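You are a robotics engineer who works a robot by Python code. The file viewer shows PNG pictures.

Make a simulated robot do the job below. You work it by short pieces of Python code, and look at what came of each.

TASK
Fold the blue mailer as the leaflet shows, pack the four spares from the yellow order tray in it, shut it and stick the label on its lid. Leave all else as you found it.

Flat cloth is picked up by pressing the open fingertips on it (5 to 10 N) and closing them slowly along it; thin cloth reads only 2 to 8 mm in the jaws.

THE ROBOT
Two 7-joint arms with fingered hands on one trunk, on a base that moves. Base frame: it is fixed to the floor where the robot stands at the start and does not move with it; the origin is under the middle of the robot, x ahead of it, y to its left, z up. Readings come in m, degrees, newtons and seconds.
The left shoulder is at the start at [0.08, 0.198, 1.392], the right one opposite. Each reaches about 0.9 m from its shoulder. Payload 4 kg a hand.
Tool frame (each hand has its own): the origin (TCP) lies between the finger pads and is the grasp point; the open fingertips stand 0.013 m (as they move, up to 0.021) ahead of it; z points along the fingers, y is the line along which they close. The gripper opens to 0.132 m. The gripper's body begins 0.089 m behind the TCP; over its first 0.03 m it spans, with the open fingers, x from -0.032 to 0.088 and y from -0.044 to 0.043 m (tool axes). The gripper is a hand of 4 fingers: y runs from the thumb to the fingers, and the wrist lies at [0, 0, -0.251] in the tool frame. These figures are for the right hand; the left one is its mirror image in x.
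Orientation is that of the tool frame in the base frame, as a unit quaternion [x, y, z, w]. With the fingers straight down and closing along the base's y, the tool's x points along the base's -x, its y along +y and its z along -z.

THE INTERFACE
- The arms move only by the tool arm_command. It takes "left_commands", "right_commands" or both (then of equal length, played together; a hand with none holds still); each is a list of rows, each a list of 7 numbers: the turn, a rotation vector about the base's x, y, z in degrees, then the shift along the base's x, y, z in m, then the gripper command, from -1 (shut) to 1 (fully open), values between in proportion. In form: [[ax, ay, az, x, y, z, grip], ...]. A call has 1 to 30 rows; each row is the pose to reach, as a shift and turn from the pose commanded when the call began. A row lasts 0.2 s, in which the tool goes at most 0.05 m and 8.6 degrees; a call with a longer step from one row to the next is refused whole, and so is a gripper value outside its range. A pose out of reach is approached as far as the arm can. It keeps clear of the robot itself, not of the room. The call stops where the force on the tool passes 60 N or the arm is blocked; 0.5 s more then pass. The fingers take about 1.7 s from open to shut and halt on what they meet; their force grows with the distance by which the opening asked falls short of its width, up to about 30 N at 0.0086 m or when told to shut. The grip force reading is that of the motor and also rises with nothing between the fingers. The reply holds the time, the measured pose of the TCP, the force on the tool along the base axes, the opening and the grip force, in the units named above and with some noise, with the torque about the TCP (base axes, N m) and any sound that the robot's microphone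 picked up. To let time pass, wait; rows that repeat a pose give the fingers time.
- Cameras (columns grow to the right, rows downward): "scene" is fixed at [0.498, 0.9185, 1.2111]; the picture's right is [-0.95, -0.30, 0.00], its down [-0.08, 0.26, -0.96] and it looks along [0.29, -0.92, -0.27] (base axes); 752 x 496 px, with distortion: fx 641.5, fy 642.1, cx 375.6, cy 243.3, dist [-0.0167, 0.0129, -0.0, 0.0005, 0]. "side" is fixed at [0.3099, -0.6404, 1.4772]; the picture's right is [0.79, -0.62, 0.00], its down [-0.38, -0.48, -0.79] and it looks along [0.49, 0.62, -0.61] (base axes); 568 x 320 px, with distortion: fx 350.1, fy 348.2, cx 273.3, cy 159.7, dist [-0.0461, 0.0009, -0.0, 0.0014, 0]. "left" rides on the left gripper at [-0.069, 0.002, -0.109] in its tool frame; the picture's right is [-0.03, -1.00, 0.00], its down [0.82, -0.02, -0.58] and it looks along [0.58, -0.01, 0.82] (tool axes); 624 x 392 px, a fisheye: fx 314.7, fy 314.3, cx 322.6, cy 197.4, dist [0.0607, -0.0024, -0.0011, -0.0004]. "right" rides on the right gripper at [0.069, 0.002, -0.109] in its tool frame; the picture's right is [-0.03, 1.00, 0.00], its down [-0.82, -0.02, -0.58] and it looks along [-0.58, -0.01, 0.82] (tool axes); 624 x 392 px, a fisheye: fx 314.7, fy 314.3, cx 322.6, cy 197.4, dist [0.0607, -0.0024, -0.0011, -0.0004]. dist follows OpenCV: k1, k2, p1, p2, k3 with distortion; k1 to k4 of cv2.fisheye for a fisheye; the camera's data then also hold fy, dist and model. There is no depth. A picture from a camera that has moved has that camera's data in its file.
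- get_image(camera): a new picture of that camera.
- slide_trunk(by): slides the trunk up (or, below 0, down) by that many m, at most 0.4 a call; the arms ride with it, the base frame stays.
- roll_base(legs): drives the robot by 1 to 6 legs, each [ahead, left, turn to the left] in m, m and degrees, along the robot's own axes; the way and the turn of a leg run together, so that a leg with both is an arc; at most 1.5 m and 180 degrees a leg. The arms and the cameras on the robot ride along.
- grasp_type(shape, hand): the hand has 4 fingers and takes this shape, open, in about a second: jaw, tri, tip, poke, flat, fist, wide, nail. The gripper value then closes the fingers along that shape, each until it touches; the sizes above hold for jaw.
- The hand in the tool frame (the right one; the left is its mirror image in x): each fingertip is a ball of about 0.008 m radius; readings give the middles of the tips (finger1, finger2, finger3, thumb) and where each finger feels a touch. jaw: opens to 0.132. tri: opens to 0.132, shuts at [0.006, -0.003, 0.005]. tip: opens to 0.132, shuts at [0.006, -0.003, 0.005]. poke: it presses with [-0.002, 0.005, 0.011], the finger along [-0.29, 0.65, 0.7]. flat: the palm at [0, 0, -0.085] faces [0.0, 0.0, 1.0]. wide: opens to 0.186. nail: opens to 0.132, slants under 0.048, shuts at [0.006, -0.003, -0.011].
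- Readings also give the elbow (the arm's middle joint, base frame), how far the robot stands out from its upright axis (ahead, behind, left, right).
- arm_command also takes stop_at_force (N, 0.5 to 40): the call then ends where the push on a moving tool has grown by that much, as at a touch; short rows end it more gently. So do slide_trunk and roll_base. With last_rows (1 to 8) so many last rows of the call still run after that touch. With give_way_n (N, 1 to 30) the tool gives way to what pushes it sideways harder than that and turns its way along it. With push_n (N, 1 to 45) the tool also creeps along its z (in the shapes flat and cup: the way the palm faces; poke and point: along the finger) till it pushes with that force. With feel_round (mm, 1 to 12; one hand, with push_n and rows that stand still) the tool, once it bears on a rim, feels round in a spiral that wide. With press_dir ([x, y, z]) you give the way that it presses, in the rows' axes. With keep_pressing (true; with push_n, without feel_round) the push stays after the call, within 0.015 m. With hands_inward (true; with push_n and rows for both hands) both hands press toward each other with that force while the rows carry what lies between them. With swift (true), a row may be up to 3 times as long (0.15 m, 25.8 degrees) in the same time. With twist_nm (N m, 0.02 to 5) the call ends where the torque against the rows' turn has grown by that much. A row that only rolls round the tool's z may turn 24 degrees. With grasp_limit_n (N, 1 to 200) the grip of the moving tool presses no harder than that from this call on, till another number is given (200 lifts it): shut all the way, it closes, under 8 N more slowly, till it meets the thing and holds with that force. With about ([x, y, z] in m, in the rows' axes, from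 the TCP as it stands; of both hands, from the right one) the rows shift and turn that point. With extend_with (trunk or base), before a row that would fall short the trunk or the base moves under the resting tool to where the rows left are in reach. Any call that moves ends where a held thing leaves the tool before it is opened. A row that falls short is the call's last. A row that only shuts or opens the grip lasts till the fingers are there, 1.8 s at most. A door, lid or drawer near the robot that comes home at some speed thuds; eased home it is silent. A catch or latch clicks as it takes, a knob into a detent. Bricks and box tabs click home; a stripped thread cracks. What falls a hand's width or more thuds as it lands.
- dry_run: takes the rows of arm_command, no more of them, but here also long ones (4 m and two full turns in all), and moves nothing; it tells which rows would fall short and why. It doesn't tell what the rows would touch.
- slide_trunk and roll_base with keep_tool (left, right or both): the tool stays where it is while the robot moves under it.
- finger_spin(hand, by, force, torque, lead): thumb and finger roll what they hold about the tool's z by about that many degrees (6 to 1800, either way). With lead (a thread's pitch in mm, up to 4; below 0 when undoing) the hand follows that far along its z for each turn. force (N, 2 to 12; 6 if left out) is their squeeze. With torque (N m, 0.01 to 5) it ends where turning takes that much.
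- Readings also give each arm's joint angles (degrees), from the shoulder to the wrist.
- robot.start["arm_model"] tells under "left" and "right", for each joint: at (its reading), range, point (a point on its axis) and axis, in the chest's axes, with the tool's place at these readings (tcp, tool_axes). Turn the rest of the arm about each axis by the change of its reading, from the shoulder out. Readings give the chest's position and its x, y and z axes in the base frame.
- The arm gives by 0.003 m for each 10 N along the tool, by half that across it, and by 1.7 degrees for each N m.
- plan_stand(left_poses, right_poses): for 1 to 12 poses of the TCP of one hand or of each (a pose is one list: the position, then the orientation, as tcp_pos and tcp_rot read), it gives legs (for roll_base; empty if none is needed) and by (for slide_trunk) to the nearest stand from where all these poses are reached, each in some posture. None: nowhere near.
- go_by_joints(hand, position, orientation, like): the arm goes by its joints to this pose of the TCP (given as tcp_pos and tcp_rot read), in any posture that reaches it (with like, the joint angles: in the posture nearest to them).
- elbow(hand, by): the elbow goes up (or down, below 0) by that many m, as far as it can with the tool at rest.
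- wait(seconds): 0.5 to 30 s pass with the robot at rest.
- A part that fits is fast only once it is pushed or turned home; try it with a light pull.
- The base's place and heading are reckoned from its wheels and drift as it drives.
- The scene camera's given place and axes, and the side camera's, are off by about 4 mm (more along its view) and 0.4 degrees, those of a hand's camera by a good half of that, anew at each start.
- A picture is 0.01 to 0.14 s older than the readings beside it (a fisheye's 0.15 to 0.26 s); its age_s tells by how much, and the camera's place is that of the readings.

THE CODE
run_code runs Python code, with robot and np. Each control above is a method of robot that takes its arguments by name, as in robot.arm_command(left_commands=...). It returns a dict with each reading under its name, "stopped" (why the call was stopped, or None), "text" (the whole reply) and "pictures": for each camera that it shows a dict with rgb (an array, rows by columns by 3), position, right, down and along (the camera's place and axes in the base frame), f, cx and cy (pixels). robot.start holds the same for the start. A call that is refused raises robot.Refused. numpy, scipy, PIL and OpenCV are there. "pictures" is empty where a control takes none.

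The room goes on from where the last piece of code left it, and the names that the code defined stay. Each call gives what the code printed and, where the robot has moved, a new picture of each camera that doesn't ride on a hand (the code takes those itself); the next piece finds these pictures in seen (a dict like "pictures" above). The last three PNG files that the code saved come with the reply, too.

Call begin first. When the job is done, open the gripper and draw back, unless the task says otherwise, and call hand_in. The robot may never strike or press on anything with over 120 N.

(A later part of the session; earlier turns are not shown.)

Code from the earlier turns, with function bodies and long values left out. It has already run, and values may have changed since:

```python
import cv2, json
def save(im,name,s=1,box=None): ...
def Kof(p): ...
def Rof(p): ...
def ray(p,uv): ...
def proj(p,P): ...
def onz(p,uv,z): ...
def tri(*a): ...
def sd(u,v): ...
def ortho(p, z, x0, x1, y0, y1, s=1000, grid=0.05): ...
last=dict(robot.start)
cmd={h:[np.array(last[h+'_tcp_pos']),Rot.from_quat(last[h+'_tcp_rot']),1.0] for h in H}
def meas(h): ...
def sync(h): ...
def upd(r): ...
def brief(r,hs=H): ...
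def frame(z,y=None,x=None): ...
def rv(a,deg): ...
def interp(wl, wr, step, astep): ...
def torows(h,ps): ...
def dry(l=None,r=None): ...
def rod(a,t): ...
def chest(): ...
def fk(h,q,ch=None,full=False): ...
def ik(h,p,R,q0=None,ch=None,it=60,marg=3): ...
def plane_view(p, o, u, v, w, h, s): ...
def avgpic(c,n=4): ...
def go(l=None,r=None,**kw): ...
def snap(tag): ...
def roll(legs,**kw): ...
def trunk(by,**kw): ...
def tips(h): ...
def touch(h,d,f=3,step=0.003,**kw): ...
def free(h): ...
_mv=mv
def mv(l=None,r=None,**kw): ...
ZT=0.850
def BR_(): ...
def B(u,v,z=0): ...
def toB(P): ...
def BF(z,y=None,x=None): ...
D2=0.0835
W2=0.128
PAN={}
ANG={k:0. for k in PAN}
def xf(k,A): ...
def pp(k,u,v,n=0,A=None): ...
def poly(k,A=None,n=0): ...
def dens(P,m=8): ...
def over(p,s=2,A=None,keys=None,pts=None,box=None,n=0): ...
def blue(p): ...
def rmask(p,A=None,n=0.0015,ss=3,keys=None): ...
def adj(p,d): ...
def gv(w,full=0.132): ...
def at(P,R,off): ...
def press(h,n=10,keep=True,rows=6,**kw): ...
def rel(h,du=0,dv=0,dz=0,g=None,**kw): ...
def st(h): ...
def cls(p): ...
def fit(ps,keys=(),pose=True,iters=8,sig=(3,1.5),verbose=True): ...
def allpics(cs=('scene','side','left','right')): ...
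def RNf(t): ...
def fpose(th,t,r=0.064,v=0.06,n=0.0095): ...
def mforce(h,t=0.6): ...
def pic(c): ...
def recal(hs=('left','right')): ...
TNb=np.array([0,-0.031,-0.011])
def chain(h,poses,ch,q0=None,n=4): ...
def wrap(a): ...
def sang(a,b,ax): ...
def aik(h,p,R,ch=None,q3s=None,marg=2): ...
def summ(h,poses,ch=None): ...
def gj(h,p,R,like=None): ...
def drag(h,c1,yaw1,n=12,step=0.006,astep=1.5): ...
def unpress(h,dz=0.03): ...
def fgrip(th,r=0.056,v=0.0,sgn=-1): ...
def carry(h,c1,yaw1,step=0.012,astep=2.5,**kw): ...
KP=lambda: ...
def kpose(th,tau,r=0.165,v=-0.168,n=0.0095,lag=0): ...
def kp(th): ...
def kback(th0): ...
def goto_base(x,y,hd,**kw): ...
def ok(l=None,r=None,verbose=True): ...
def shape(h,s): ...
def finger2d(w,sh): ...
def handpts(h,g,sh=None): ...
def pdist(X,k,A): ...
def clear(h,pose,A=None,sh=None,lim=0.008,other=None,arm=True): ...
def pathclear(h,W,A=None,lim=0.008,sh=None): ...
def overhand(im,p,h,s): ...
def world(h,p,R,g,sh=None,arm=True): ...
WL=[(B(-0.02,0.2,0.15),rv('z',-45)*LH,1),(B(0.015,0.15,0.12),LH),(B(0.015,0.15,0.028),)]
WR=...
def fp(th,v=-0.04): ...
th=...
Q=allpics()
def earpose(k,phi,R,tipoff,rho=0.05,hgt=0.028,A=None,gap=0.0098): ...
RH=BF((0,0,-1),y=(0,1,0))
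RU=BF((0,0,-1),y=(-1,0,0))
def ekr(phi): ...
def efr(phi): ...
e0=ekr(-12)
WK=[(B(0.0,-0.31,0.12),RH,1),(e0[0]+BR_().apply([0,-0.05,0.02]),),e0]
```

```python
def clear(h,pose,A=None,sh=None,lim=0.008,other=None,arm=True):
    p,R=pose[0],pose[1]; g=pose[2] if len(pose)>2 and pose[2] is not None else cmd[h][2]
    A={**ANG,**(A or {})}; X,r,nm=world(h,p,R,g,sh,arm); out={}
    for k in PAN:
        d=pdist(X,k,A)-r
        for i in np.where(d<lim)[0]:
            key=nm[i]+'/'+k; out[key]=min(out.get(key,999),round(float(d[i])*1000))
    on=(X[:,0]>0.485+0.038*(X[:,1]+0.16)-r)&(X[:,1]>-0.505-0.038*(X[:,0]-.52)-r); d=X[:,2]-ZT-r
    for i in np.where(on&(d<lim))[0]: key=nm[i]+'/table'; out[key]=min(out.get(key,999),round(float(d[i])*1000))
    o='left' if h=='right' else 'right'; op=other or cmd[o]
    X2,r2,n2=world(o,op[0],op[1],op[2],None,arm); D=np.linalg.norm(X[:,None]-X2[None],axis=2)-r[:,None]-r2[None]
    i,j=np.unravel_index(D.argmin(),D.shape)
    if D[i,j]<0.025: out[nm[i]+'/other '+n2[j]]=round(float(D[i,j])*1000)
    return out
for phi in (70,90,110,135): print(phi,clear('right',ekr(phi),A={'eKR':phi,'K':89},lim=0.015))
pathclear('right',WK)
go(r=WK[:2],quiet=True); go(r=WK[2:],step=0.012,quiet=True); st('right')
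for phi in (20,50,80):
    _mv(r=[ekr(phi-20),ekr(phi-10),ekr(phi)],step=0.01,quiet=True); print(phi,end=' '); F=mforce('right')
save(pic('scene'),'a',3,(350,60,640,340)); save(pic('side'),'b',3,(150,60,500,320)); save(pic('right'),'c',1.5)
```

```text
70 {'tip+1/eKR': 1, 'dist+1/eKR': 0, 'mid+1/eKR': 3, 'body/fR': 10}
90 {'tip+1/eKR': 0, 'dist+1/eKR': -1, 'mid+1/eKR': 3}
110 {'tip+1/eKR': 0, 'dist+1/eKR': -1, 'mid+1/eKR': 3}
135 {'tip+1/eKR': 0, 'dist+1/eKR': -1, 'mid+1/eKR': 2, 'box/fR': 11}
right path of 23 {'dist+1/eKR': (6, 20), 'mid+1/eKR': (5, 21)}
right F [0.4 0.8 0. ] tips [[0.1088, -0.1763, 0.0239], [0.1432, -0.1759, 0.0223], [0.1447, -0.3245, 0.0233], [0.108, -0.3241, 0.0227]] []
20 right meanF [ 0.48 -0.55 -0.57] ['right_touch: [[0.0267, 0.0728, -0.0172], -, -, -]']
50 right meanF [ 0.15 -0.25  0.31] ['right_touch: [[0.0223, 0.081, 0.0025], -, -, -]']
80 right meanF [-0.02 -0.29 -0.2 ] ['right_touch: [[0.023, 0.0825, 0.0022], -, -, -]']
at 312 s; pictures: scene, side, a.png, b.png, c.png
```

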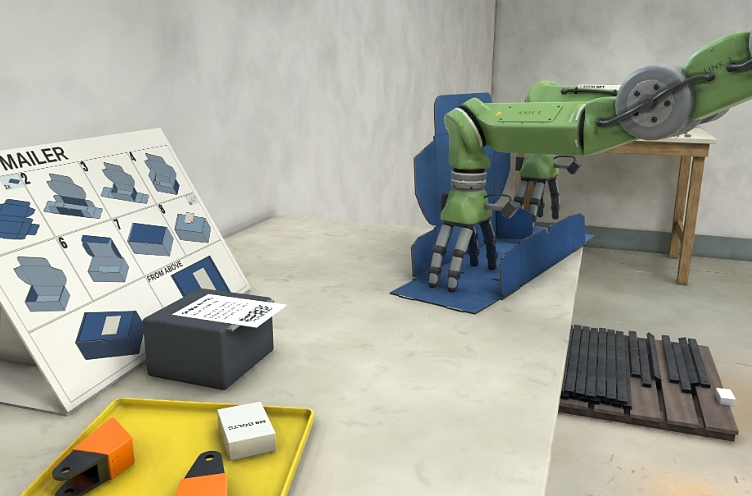

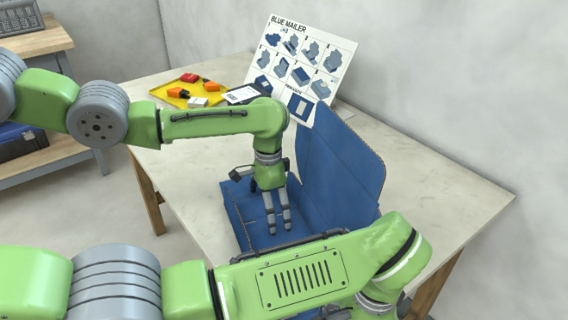

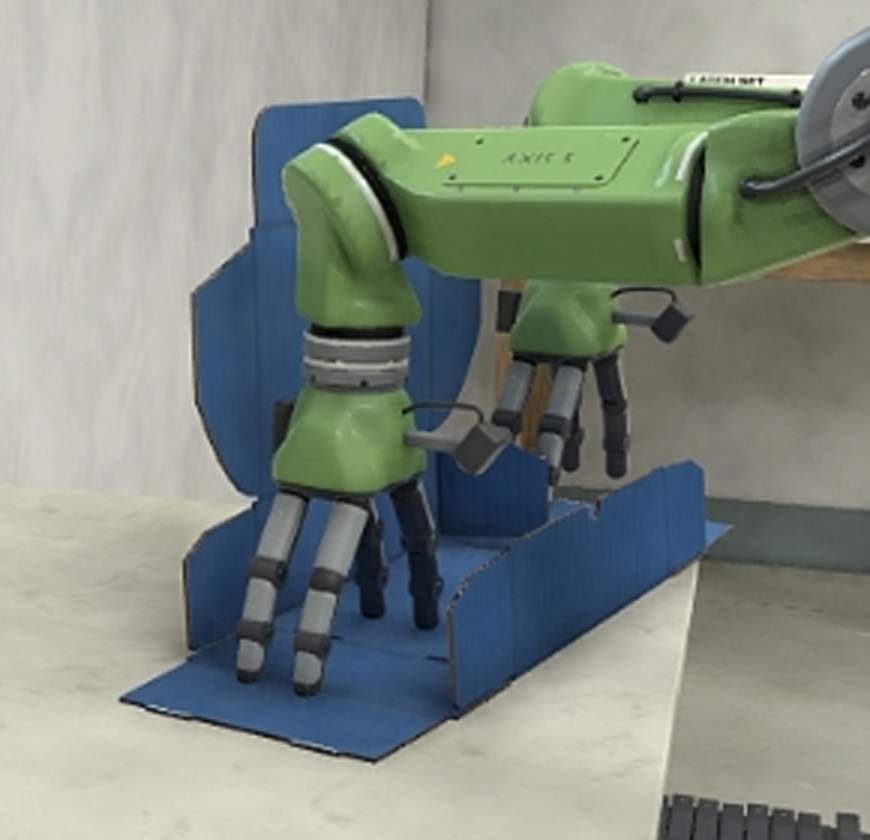

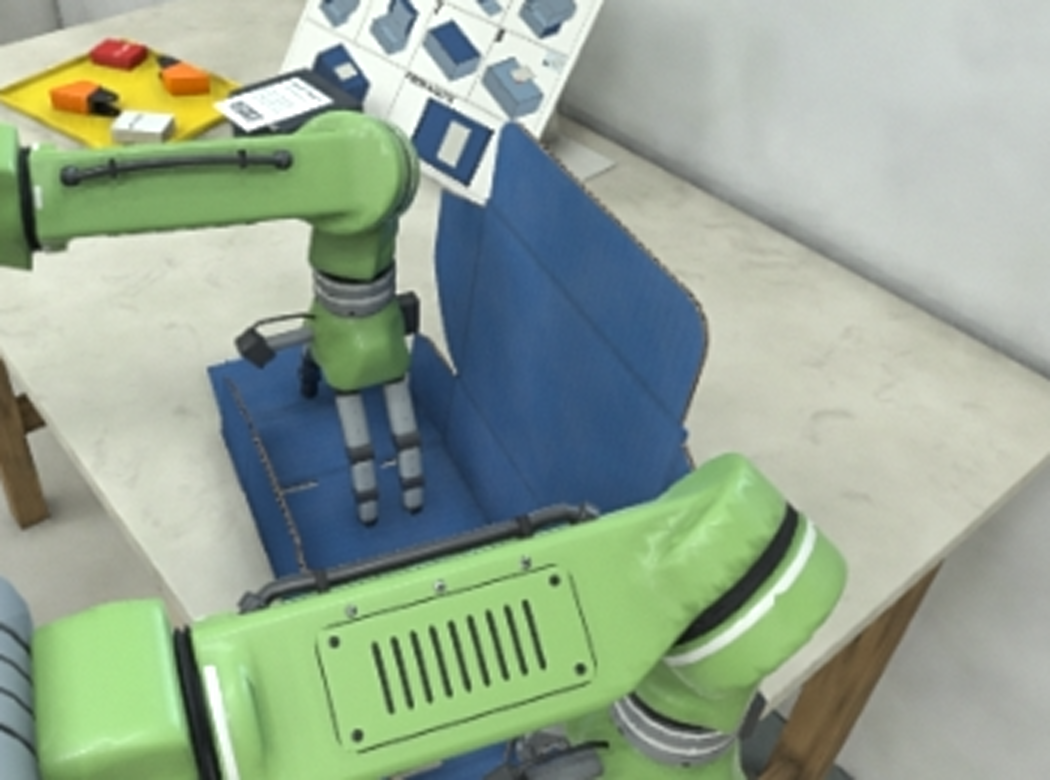

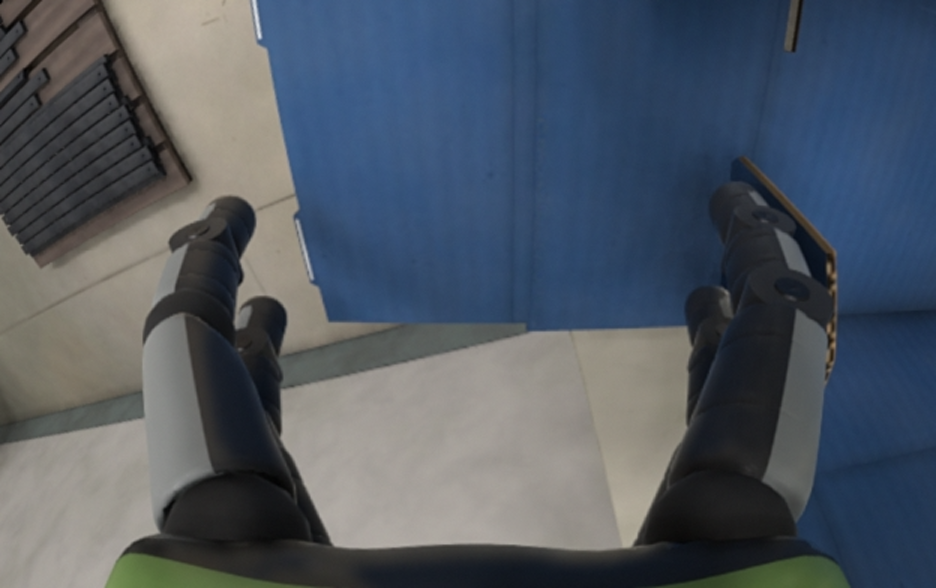

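```python
for phi in (100,120,135):
    _mv(r=[ekr(phi-10),ekr(phi)],step=0.01,quiet=True); print(phi,end=' '); F=mforce('right')
save(over(pic('right'),1.5,A={**ANG,'eKR':135,'K':87},keys=['eKR','floor','K']),'a')
_mv(r=[ekr(115),ekr(95),ekr(80)],step=0.015,quiet=True); sync('right')
go(r=[(cmd['right'][0]+BR_().apply([-0.01,-0.04,0]),),(B(-0.02,-0.27,0.11),),(B(-0.07,-0.22,0.15),)],quiet=True)
ANG['eKR']=90
Q=allpics(); fit([Q['scene'],Q['side'],Q['right']],['F','K','lid']); save(over(Q['right'],2),'b')
```

```text
100 right meanF [ 0.03 -1.21 -0.13] ['right_touch: [-, [-0.0211, 0.08, 0.005], -, -]']
120 right meanF [ 0.01 -1.29  0.31] ['right_touch: [-, [-0.0236, 0.0823, 0.0109], -, -]']
135 right meanF [-0.3  -1.29  0.23] ['right_touch: [-, [-0.0233, 0.0812, 0.0114], -, -]']
fit {'x': 0.6141, 'y': -0.3006, 'yaw': -18.5429, 'F': 96.9751, 'K': 82.6098, 'lid': -3.7341} cost 1376.9
at 321 s; pictures: scene, side, a.png, b.png
```

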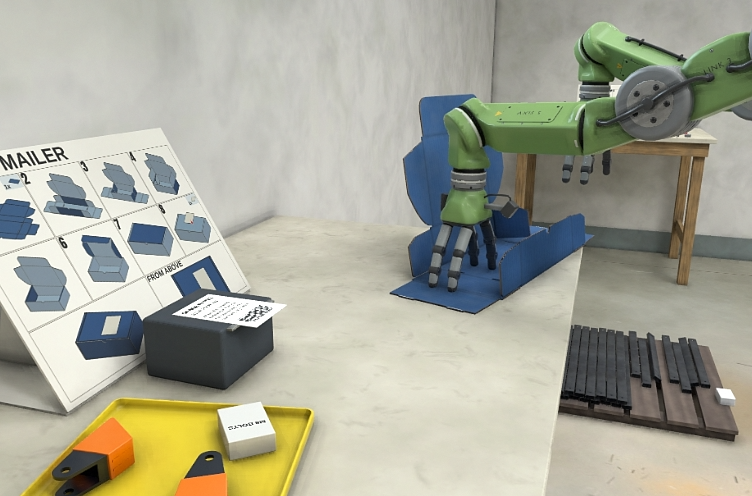

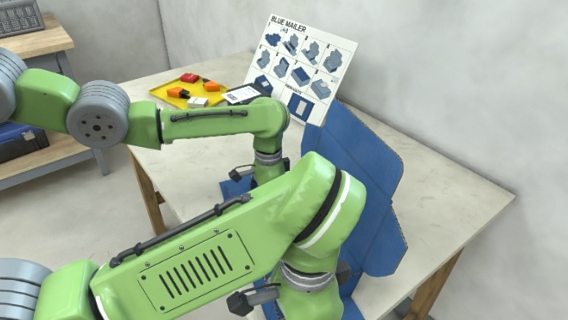

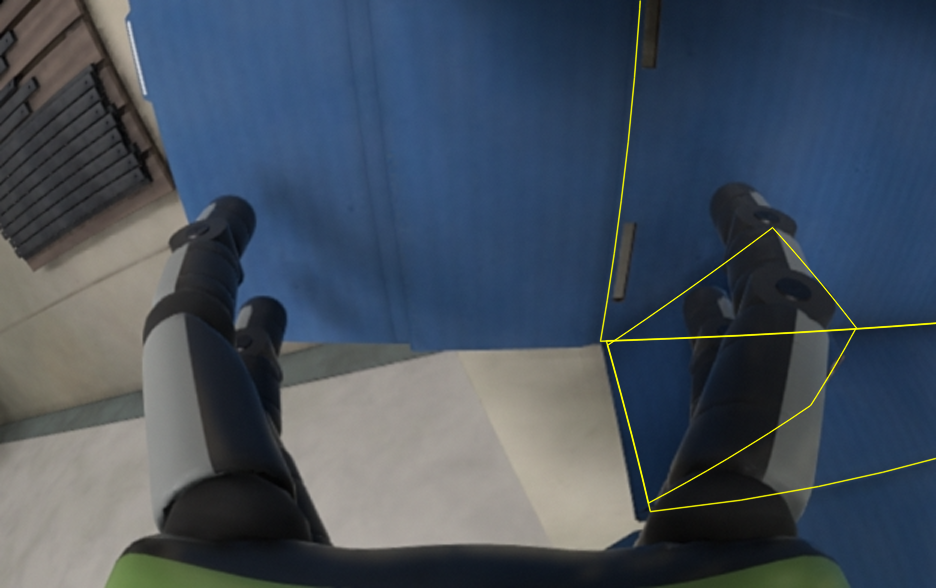

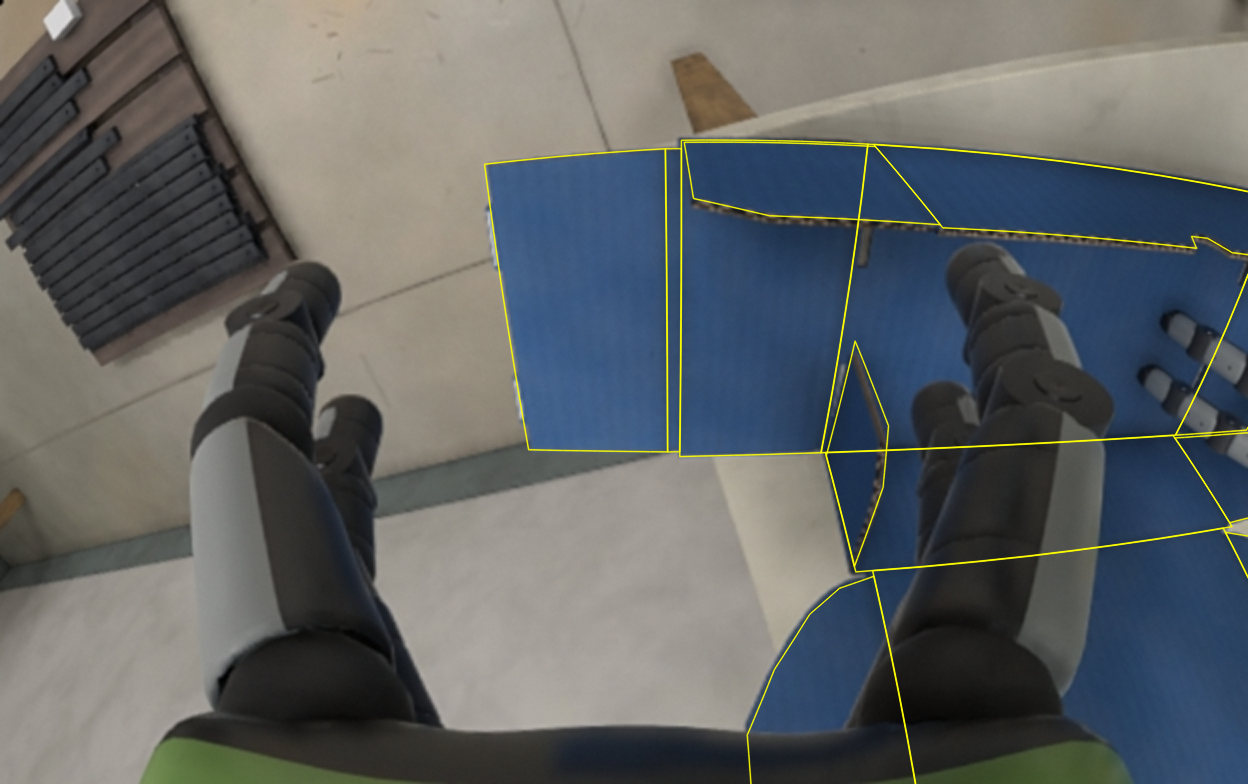

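```python
RU=BF((0,0,-1),y=(-1,0,0))
def fpull(th,v=-0.055): return (at(pp('F',-D2-0.06,v,0.0095,{**ANG,'F':th}),RU,np.array([0,-0.074,0.005])),RU,1)
f0=fpull(112)
W=[(B(-0.10,-0.13,0.14),rv('z',45)*RH),(f0[0]+[0,0,0.06],RU),f0]
pathclear('right',W); print(ok(r=W+[fpull(60)]))
go(r=W,quiet=True)
def fback(th):
    _mv(r=[fpull(t) for t in np.linspace(100,th,5)],step=0.008,quiet=True); mforce('right',1)
    _mv(r=[fpull(t) for t in np.linspace(th,110,4)],step=0.012,quiet=True); upd(robot.wait(seconds=2)); sync('right')
    Q=allpics(('right',)); im=over(Q['right'],1.5,keys=['floor']); 
    for a,c in ((85,(255,0,0)),(90,(0,255,0)),(95,(255,0,255))):
        uv=(proj(Q['right'],np.array([pp('F',-.159,v,0,{**ANG,'F':a}) for v in np.linspace(-.125,.125,20)]))+.5)*1.5-.5
        cv2.polylines(im,[np.round(uv).astype(np.int32)],False,c,1)
    save(im,'a')
fback(68)
```

```text
right path of 20 {}
True
right meanF [ 1.54 -0.25  0.04] ['right_touch: [-, -, [-0.0177, -0.0672, 0.008], [0.0182, -0.0673, 0.0063]]']
at 332 s; pictures: scene, side, a.png
```

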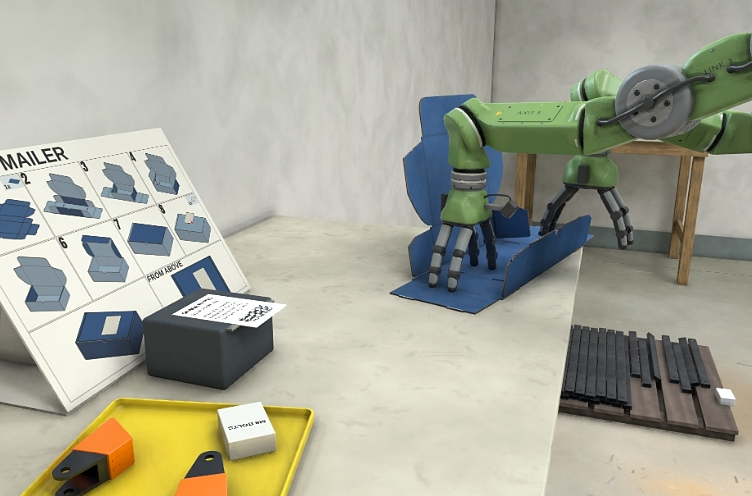

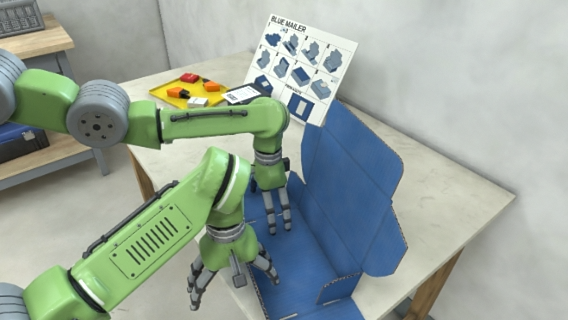

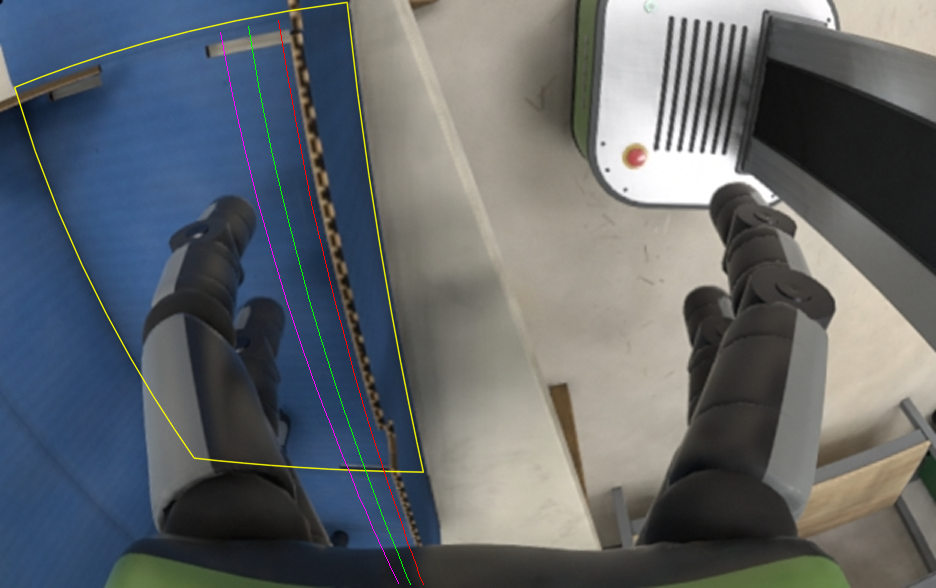

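```python
ANG['F']=82
def efr(phi): return earpose('eFR',phi,BR_()*rv('y',np.interp(phi,[60,120],[0,10]))*frame((0,0,-1),y=(-1,0,0)),(0,-0.074,0.005),rho=np.interp(phi,[0,10,50,90,135],[0.05,0.048,0.046,0.055,0.044]),A={'F':np.interp(phi,[0,40],[83,86])})
e0=efr(-12)
W=[(cmd['right'][0]+[0,0,0.04],),(e0[0]+[0,0,0.075],RU),e0]
pathclear('right',W); print(ok(r=W+[efr(p) for p in (20,50,90,135)]))
for phi in (45,90,110,135): print(phi,clear('right',efr(phi),A={'eFR':phi,'F':86},lim=0.012))
go(r=W[:2],quiet=True); go(r=W[2:],step=0.015,quiet=True); st('right')
for phi in (30,60,90,112,133):
    _mv(r=[efr(phi-20),efr(phi-10),efr(phi)],step=0.01,quiet=True); print(phi,end=' '); F=mforce('right')
save(over(pic('right'),1.5,A={**ANG,'eFR':133,'F':86},keys=['eFR','floor','F']),'a')
_mv(r=[efr(115),efr(95),efr(78)],step=0.015,quiet=True); sync('right')
go(r=[(cmd['right'][0]+BR_().apply([0.0,-0.02,0.0]),),(cmd['right'][0]+BR_().apply([0.0,-0.02,0.08]),),(B(-0.07,-0.18,0.16),RH)],quiet=True)
ANG['eFR']=90
Q=allpics(); fit([Q['scene'],Q['side'],Q['right']],['F','K','lid']); save(over(Q['right'],2),'b')
```

```text
right path of 17 {'tip-1/eFR': (7, 13), 'dist-1/eFR': (7, 14)}
True
45 {'tip-1/eFR': 0, 'dist-1/eFR': -2, 'mid-1/eFR': 1}
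90 {'tip-1/eFR': 0, 'dist-1/eFR': -1, 'mid-1/eFR': -1, 'prox-1/eFR': 11}
110 {'tip-1/eFR': 0, 'dist-1/eFR': 0, 'mid-1/eFR': -1, 'prox-1/eFR': 11}
135 {'tip-1/eFR': 0, 'dist-1/eFR': 1, 'mid-1/eFR': -1, 'prox-1/eFR': 10}
right F [ 0.3 -0.1 -0.3] tips [[-0.2583, -0.1896, 0.0246], [-0.2585, -0.1533, 0.0241], [-0.1105, -0.1529, 0.0241], [-0.1101, -0.1891, 0.0249]] []
30 right meanF [-3.22 -0.29  0.64] ['right_touch: [-, -, [-0.0231, -0.0781, 0.0122], -]']
60 right meanF [-0.29 -0.78  0.46] ['right_touch: [-, -, [-0.023, -0.0829, 0.0085], -]']
90 right meanF [-1.03 -1.53 -0.68] ['right_touch: [-, -, [-0.0272, -0.0683, -0.0252], -]']
112 right meanF [-0.14 -1.32  0.  ] ['right_touch: [-, -, [-0.0263, -0.0607, -0.0312], -]']
133 right meanF [ 0.33 -1.33  0.32] ['right_touch: [-, -, [-0.0229, -0.0584, -0.0322], -]']
fit {'x': 0.6161, 'y': -0.3013, 'yaw': -17.4702, 'F': 87.957, 'K': 82.4762, 'lid': -4.2145} cost 1420.4
at 351 s; pictures: scene, side, a.png, b.png
```

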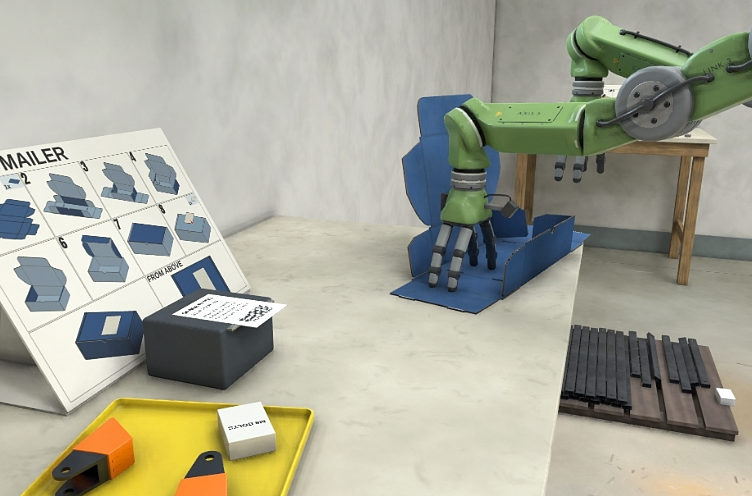

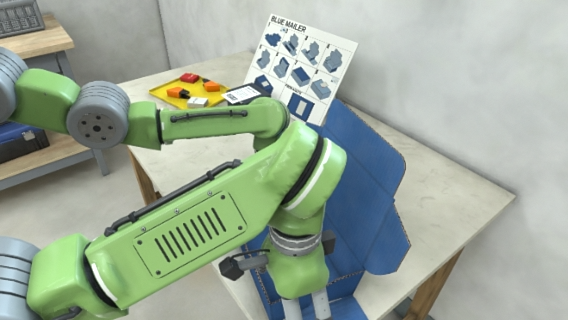

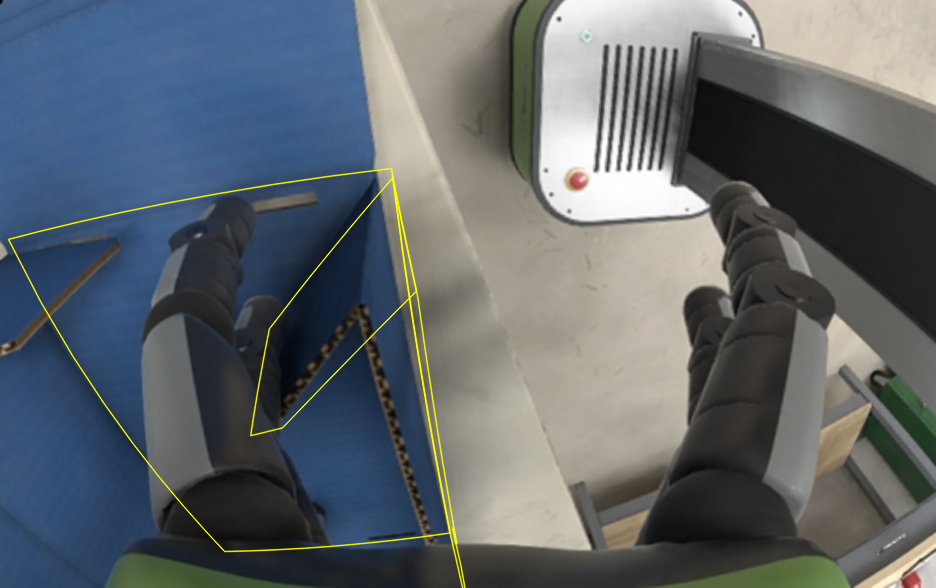

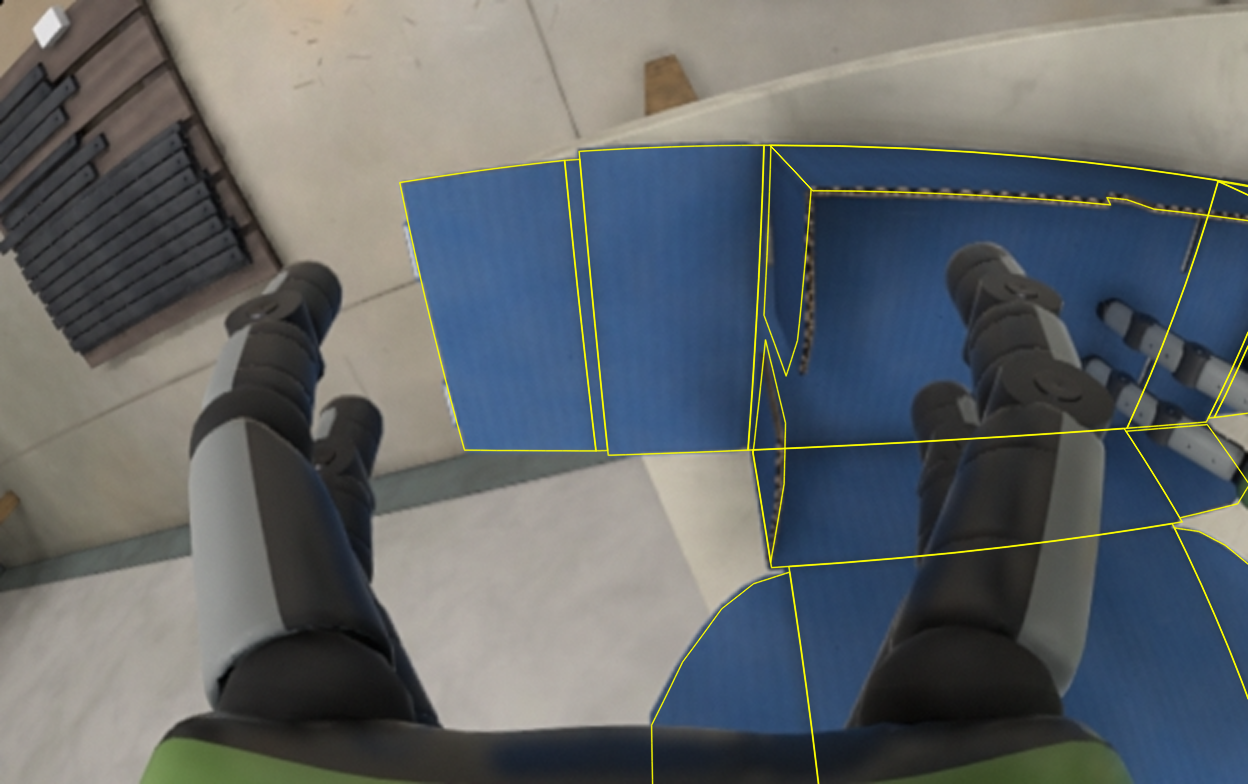

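```python
ANG['eFR']=95;ANG['eKR']=88
RH=BF((0,0,-1),y=(0,1,0));LH=BF((0,0,-1),y=(0,-1,0));LU=BF((0,0,-1),y=(-1,0,0))
unpress('left',0.03)
go(l=[(B(0.01,0.16,0.11),LH),(B(0.0,0.31,0.12),LH)],quiet=True)
W=[(B(-0.01,-0.025,0.13),RH,1),(B(0.0,-0.025,0.028),)]
pathclear('right',W); go(r=W[:1],quiet=True)
Q=allpics(); fit([Q['left'],Q['right']],['F','K','lid'])
RH=BF((0,0,-1),y=(0,1,0));LH=BF((0,0,-1),y=(0,-1,0));LU=BF((0,0,-1),y=(-1,0,0))
go(r=(B(0.0,-0.025,0.028),RH),quiet=True); touch('right',(0,0,-0.025),f=3,quiet=True); press('right',18)
def ekl(phi): return earpose('eKL',phi,LH,(0,0.074,0.005),rho=np.interp(phi,[0,30,90,115],[0.058,0.054,0.05,0.06]),A={'K':np.interp(phi,[0,20,90],[82,87,87])})
def efl(phi): return earpose('eFL',phi,BR_()*rv('y',np.interp(phi,[60,120],[0,10]))*frame((0,0,-1),y=(-1,0,0)),(0,-0.074,0.005),rho=np.interp(phi,[0,10,50,90,135],[0.05,0.048,0.046,0.055,0.044]),A={'F':np.interp(phi,[0,40],[87,89])})
e0=ekl(-12); WK=[(e0[0]+BR_().apply([0,0.05,0.02]),LH),e0]
pathclear('left',WK); print(ok(l=WK+[ekl(p) for p in (20,50,90,135)]))
for phi in (70,135): print(phi,clear('left',ekl(phi),A={'eKL':phi,'K':89},lim=0.012),clear('left',efl(phi),A={'eFL':phi,'F':89},lim=0.012))
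save(over(Q['left'],2),'a')
```

```text
OFF left 0.014 0.3
t=352.1 stop=None
  left p=[0.6713, -0.1597, 0.8799] F=[0.2, -0.3, 0.4] w=0.1300 gf=0.1
  # left joints allow a turn about the tool's z of: [130.0, -220.0]
  # stops so far: 1
right path of 19 {}
fit {'x': 0.6159, 'y': -0.3006, 'yaw': -17.5194, 'F': 88.1023, 'K': 81.9798, 'lid': -4.9284} cost 823.5
t=360.8 stop=stopped in row 7 (right hand): the force on the tool changed by as much as was asked; the commanded pose now lies on the row's line, as far along as the tool got
  right p=[0.6077, -0.3247, 0.864] F=[-0.3, -0.2, 1.0] w=0.1316 gf=0.1
  # right_touch: [[0.0187, 0.0741, 0.0119], [-0.018, 0.0737, 0.0124], -, [0.018, -0.0736, 0.0122]]
  # right joints allow a turn about the tool's z of: [210.0, -140.0]
  # stops so far: 1
  # stopped in row 7 (right hand): the force on the tool changed by as much as was asked; the commanded pose now lies on the row's line, as far along as the tool got
t=362.2 stop=None
  right p=[0.6107, -0.3249, 0.8635] F=[-6.1, 0.0, 18.5] w=0.1319 gf=0.0
  # left_mean force: [-0.12, -0.14, 0.2]
  # right_mean force: [-3.63, -0.72, 14.4]
  # right_still pressing with: 18
  # right_touch: [[0.0188, 0.0765, 0.0108], [-0.0179, 0.0757, 0.0107], [-0.0193, -0.0749, 0.0107], [0.0186, -0.0766, 0.011]]
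  # right joints allow a turn about the tool's z of: [210.0, -130.0]
  # stops so far: 1
left path of 14 {'dist+1/eKL': (6, 11), 'mid+1/eKL': (4, 13)}
True
70 {'tip+1/eKL': 1, 'dist+1/eKL': 0, 'mid+1/eKL': 3} {'tip-1/eFL': 0, 'dist-1/eFL': -1, 'mid-1/eFL': 0}
135 {'tip+1/eKL': 0, 'dist+1/eKL': -1, 'mid+1/eKL': 2} {'tip-1/eFL': 0, 'dist-1/eFL': 1, 'mid-1/eFL': -2, 'prox-1/eFL': 9}
at 362 s; pictures: scene, side, a.png
```

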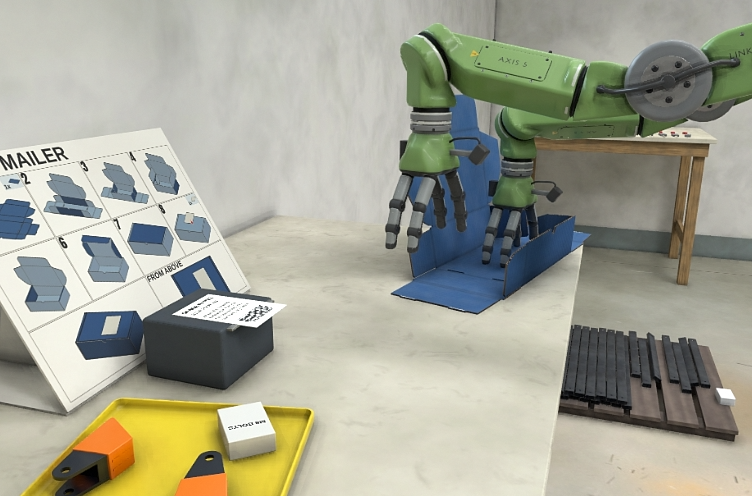

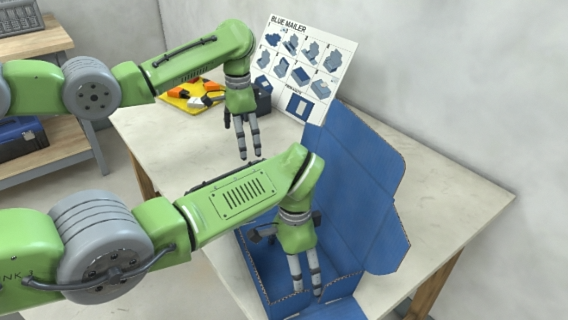

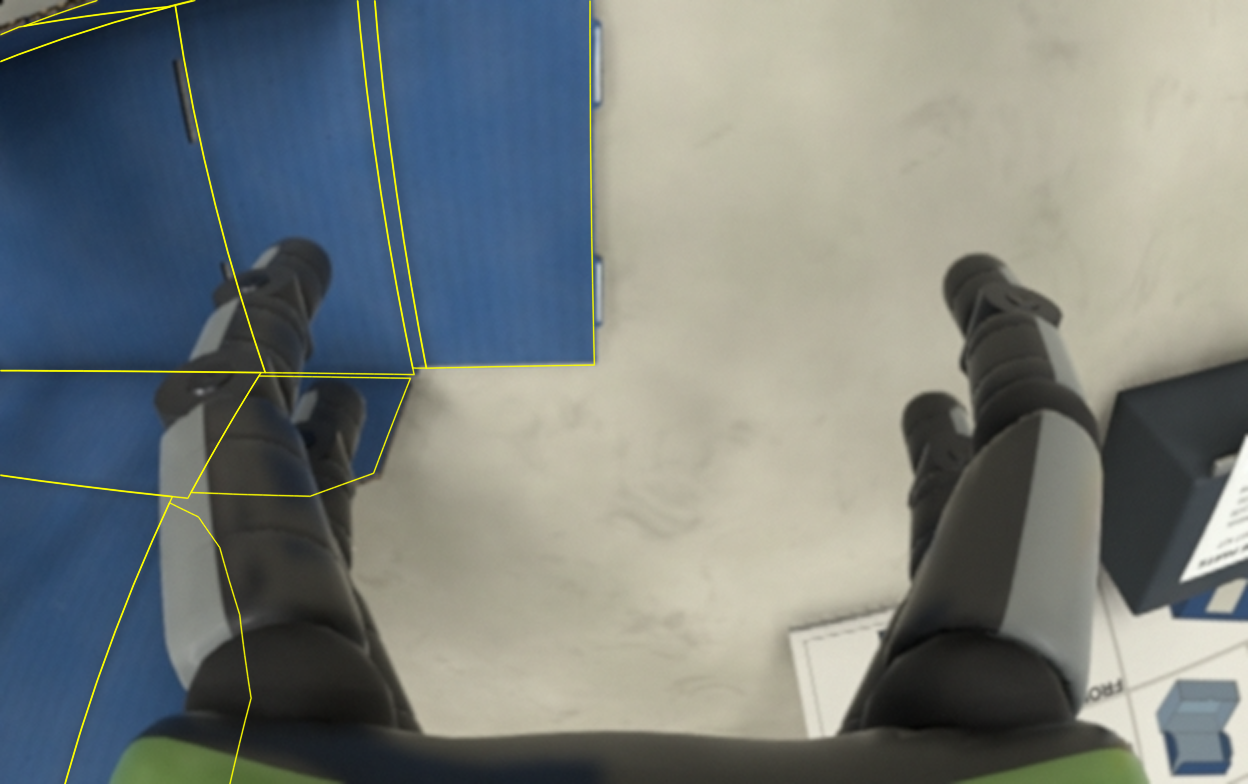

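```python
go(l=WK[:1],quiet=True); go(l=WK[1:],step=0.012,quiet=True); st('left')
for phi in (20,50,80,110,137):
    _mv(l=[ekl(phi-20),ekl(phi-10),ekl(phi)],step=0.01,quiet=True); print(phi,end=' '); F=mforce('left')
    if np.linalg.norm(F)>6: raise RuntimeError('force')
_mv(l=[ekl(115),ekl(95),ekl(80)],step=0.015,quiet=True); sync('left')
ANG['eKL']=90
e0=efl(-12)
W=[(cmd['left'][0]+BR_().apply([-0.01,0.04,0]),),(B(-0.02,0.25,0.11),),(B(-0.10,0.21,0.12),rv('z',-45)*LH),(e0[0]+[0,0,0.075],LU),e0]
pathclear('left',W); assert ok(l=W+[efl(p) for p in (20,50,90,135)])
go(l=W[:4],quiet=True); go(l=W[4:],step=0.015,quiet=True); st('left')
for phi in (30,60,90,112,130):
    _mv(l=[efl(phi-20),efl(phi-10),efl(phi)],step=0.01,quiet=True); print(phi,end=' '); F=mforce('left')
    if np.linalg.norm(F)>7: raise RuntimeError('force')
_mv(l=[efl(115),efl(95),efl(78)],step=0.015,quiet=True); sync('left')
go(l=[(cmd['left'][0]+BR_().apply([0.0,0.02,0.0]),),(cmd['left'][0]+BR_().apply([0.0,0.02,0.08]),),(B(-0.07,0.18,0.16),LH)],quiet=True)
ANG['eFL']=90
Q=allpics(); fit([Q['scene'],Q['side'],Q['left']],['F','K','lid']); save(over(Q['left'],2),'a'); save(Q['scene'],'b',4,(370,160,620,330))
```

```text
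left F [0.3 0.1 0. ] tips [[0.1115, 0.1758, 0.0253], [0.1468, 0.1774, 0.025], [0.1467, 0.3237, 0.0263], [0.1107, 0.3245, 0.0258]] []
20 left meanF [ 0.72  0.38 -0.2 ] ['left_touch: [[-0.0259, 0.0734, -0.0179], -, -, -]']
50 left meanF [0.73 0.54 0.15] ['left_touch: [[-0.0232, 0.0827, 0.0029], -, -, -]']
80 left meanF [-0.03  0.26  0.06] ['left_touch: [[-0.022, 0.0825, 0.0026], -, -, -]']
110 left meanF [-0.05  1.28  0.23] ['left_touch: [-, [0.0225, 0.0822, 0.0107], -, -]']
137 left meanF [-0.79  1.04  0.02] ['left_touch: [-, [0.0226, 0.081, 0.0109], -, -]']
left path of 30 {}
left F [ 0.  -0.4 -0.2] tips [[-0.2542, 0.187, 0.0274], [-0.2549, 0.1514, 0.0275], [-0.1076, 0.152, 0.0276], [-0.1069, 0.188, 0.0268]] []
30 left meanF [-2.69 -0.02 -0.79] ['left_touch: [-, -, [0.0235, -0.0814, 0.003], -]']
60 left meanF [0.01 1.56 0.07] ['left_touch: [-, -, [0.0256, -0.0789, 0.0045], -]']
90 left meanF [-0.48  1.25  0.04] ['left_touch: [-, -, [0.0265, -0.066, -0.0295], -]']
112 left meanF [-0.14  1.49  0.03] ['left_touch: [-, -, [0.0246, -0.0599, -0.0329], -]']
130 left meanF [0.85 1.24 0.94] ['left_touch: [-, -, [0.024, -0.0581, -0.0344], -]']
fit {'x': 0.6183, 'y': -0.3012, 'yaw': -16.852, 'F': 83.0442, 'K': 80.4441, 'lid': -3.5604} cost 1618.7
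at 400 s; pictures: scene, side, a.png, b.png
```

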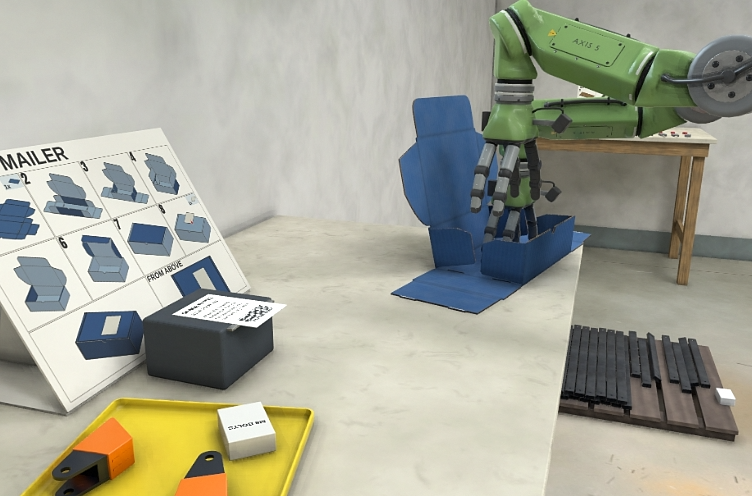

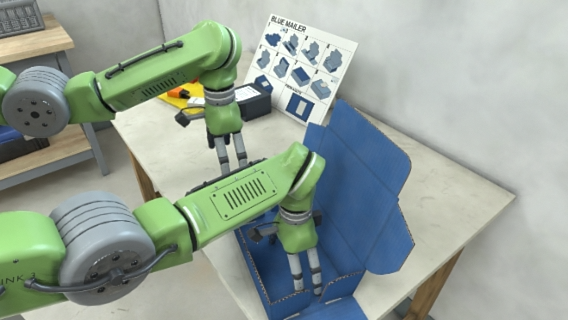

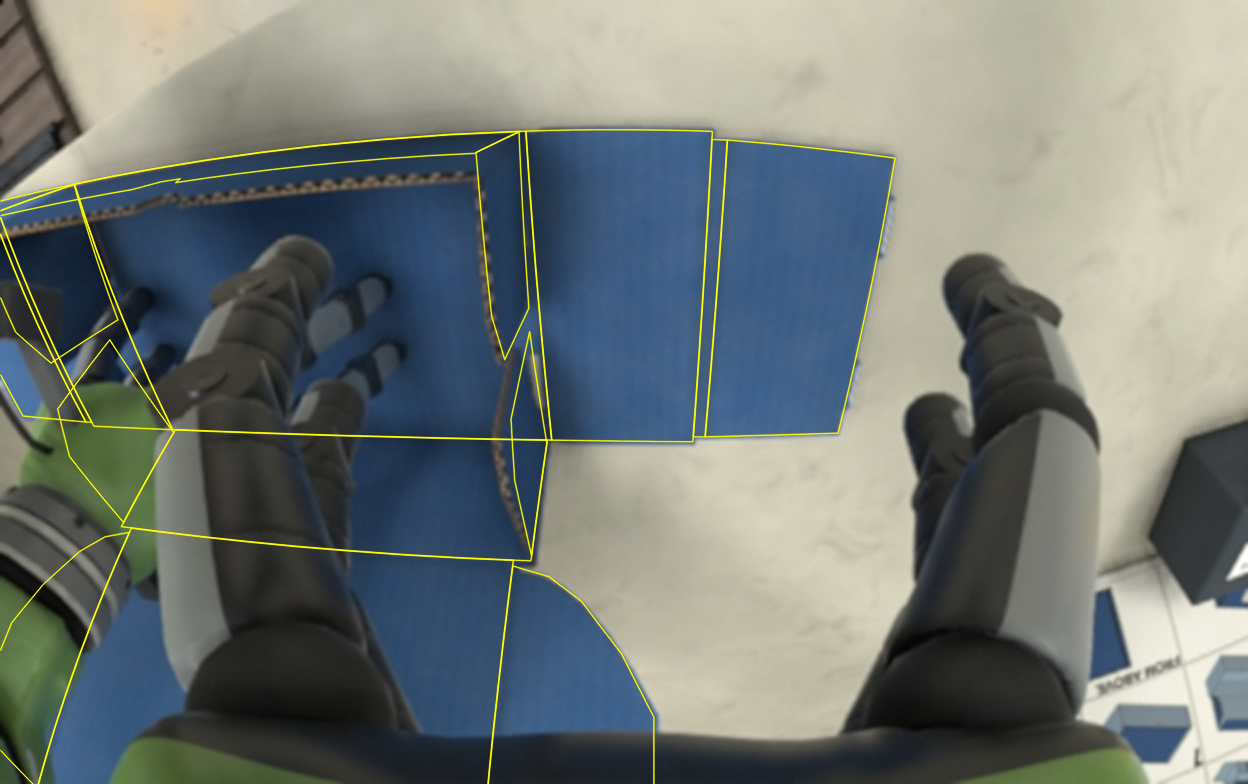

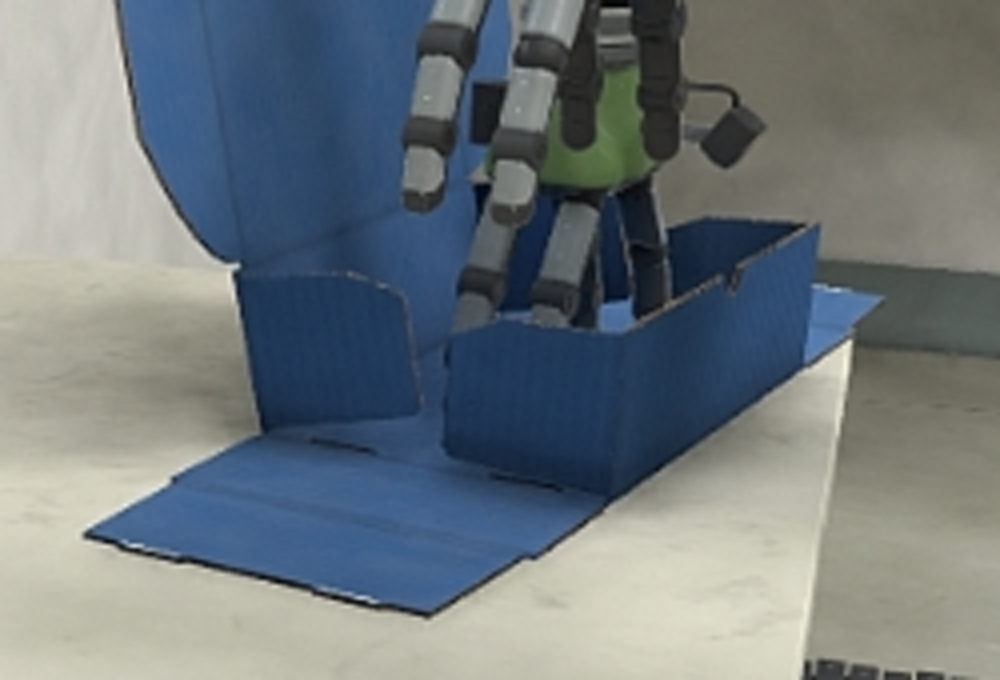

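```python
ANG['F']=89;ANG['eKL']=96;ANG['eFL']=90
unpress('right',0.04)
RH=BF((0,0,-1),y=(0,1,0));LU=BF((0,0,-1),y=(-1,0,0));LH=BF((0,0,-1),y=(0,-1,0))
W=[(B(-0.005,-0.025,0.12),RH),(B(-0.03,-0.2,0.14),RH)]; pathclear('right',W); go(r=W,quiet=True)
Q=allpics(); fit([Q['left'],Q['right']],['K','lid']); save(over(Q['right'],2),'a')
RH=BF((0,0,-1),y=(0,1,0));LU=BF((0,0,-1),y=(-1,0,0));LH=BF((0,0,-1),y=(0,-1,0))
W=[(B(-0.03,0.1,0.14),rv('z',-45)*LH,gv(0.116)),(B(0,0.04,0.12),LU),(B(0,0.04,0.028),)]; pathclear('left',W); 
go(l=W[:2],quiet=True); go(l=W[2:],step=0.02,quiet=True); touch('left',(0,0,-0.025),f=3,quiet=True); press('left',22)
shape('right','nail')
def spose(th,s=-1,tau=30,r=0.148,n=0.0095):
    a=np.radians(th); P=B(0,s*(W2+r*np.cos(a)+n*np.sin(a)),0.0015+r*np.sin(a)-n*np.cos(a))
    R=BR_()*rv('x',-s*tau)*frame((0,0,-1),y=(0,-s,0))
    return (at(P,R,TNb),R,-0.3)
s0=spose(-2,r=0.178)
W=[(s0[0]+[0,0,0.08],s0[1],-0.3),s0,spose(-2,r=0.149)]
pathclear('right',W); print(ok(r=W+[spose(t) for t in (20,45,70,100)]))
for t in (20,45,70,90): print(t,clear('right',spose(t),A={'SR':t}))
```

```text
right path of 17 {}
fit {'x': 0.6158, 'y': -0.3024, 'yaw': -17.0396, 'K': 78.2849, 'lid': 5.1429} cost 320.1
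left path of 23 {'dist+1/F': (6, 20)}
t=410.9 stop=stopped in row 6 (left hand): the force on the tool changed by as much as was asked; the commanded pose now lies on the row's line, as far along as the tool got
  left p=[0.628, -0.2618, 0.8654] F=[-0.2, 1.0, 0.4] w=0.1154 gf=0.0
  # left joints allow a turn about the tool's z of: [50.0, -300.0]
  # stops so far: 1
  # stopped in row 6 (left hand): the force on the tool changed by as much as was asked; the commanded pose now lies on the row's line, as far along as the tool got
t=412.6 stop=None
  left p=[0.6297, -0.264, 0.8647] F=[-3.3, 3.2, 22.1] w=0.1162 gf=0.0
  # left_mean force: [-1.48, 2.45, 18.27]
  # left_still pressing with: 22
  # left_touch: [[-0.0197, 0.0732, 0.0109], [0.0166, 0.0722, 0.0118], [0.017, -0.0698, 0.0127], -]
  # right_mean force: [-0.2, -0.06, -0.05]
  # left joints allow a turn about the tool's z of: [50.0, -300.0]
  # stops so far: 1
right path of 15 {'tip+1/IR': (6, 12), 'tip-1/IR': (5, 14), 'dist-1/IR': (7, 14)}
True
20 {'tip-1/IR': 0, 'dist-1/IR': 5}
45 {'tip-1/IR': 0}
70 {'tip-1/IR': 0}
90 {'tip-1/IR': 0}
at 414 s; pictures: scene, side, a.png
```

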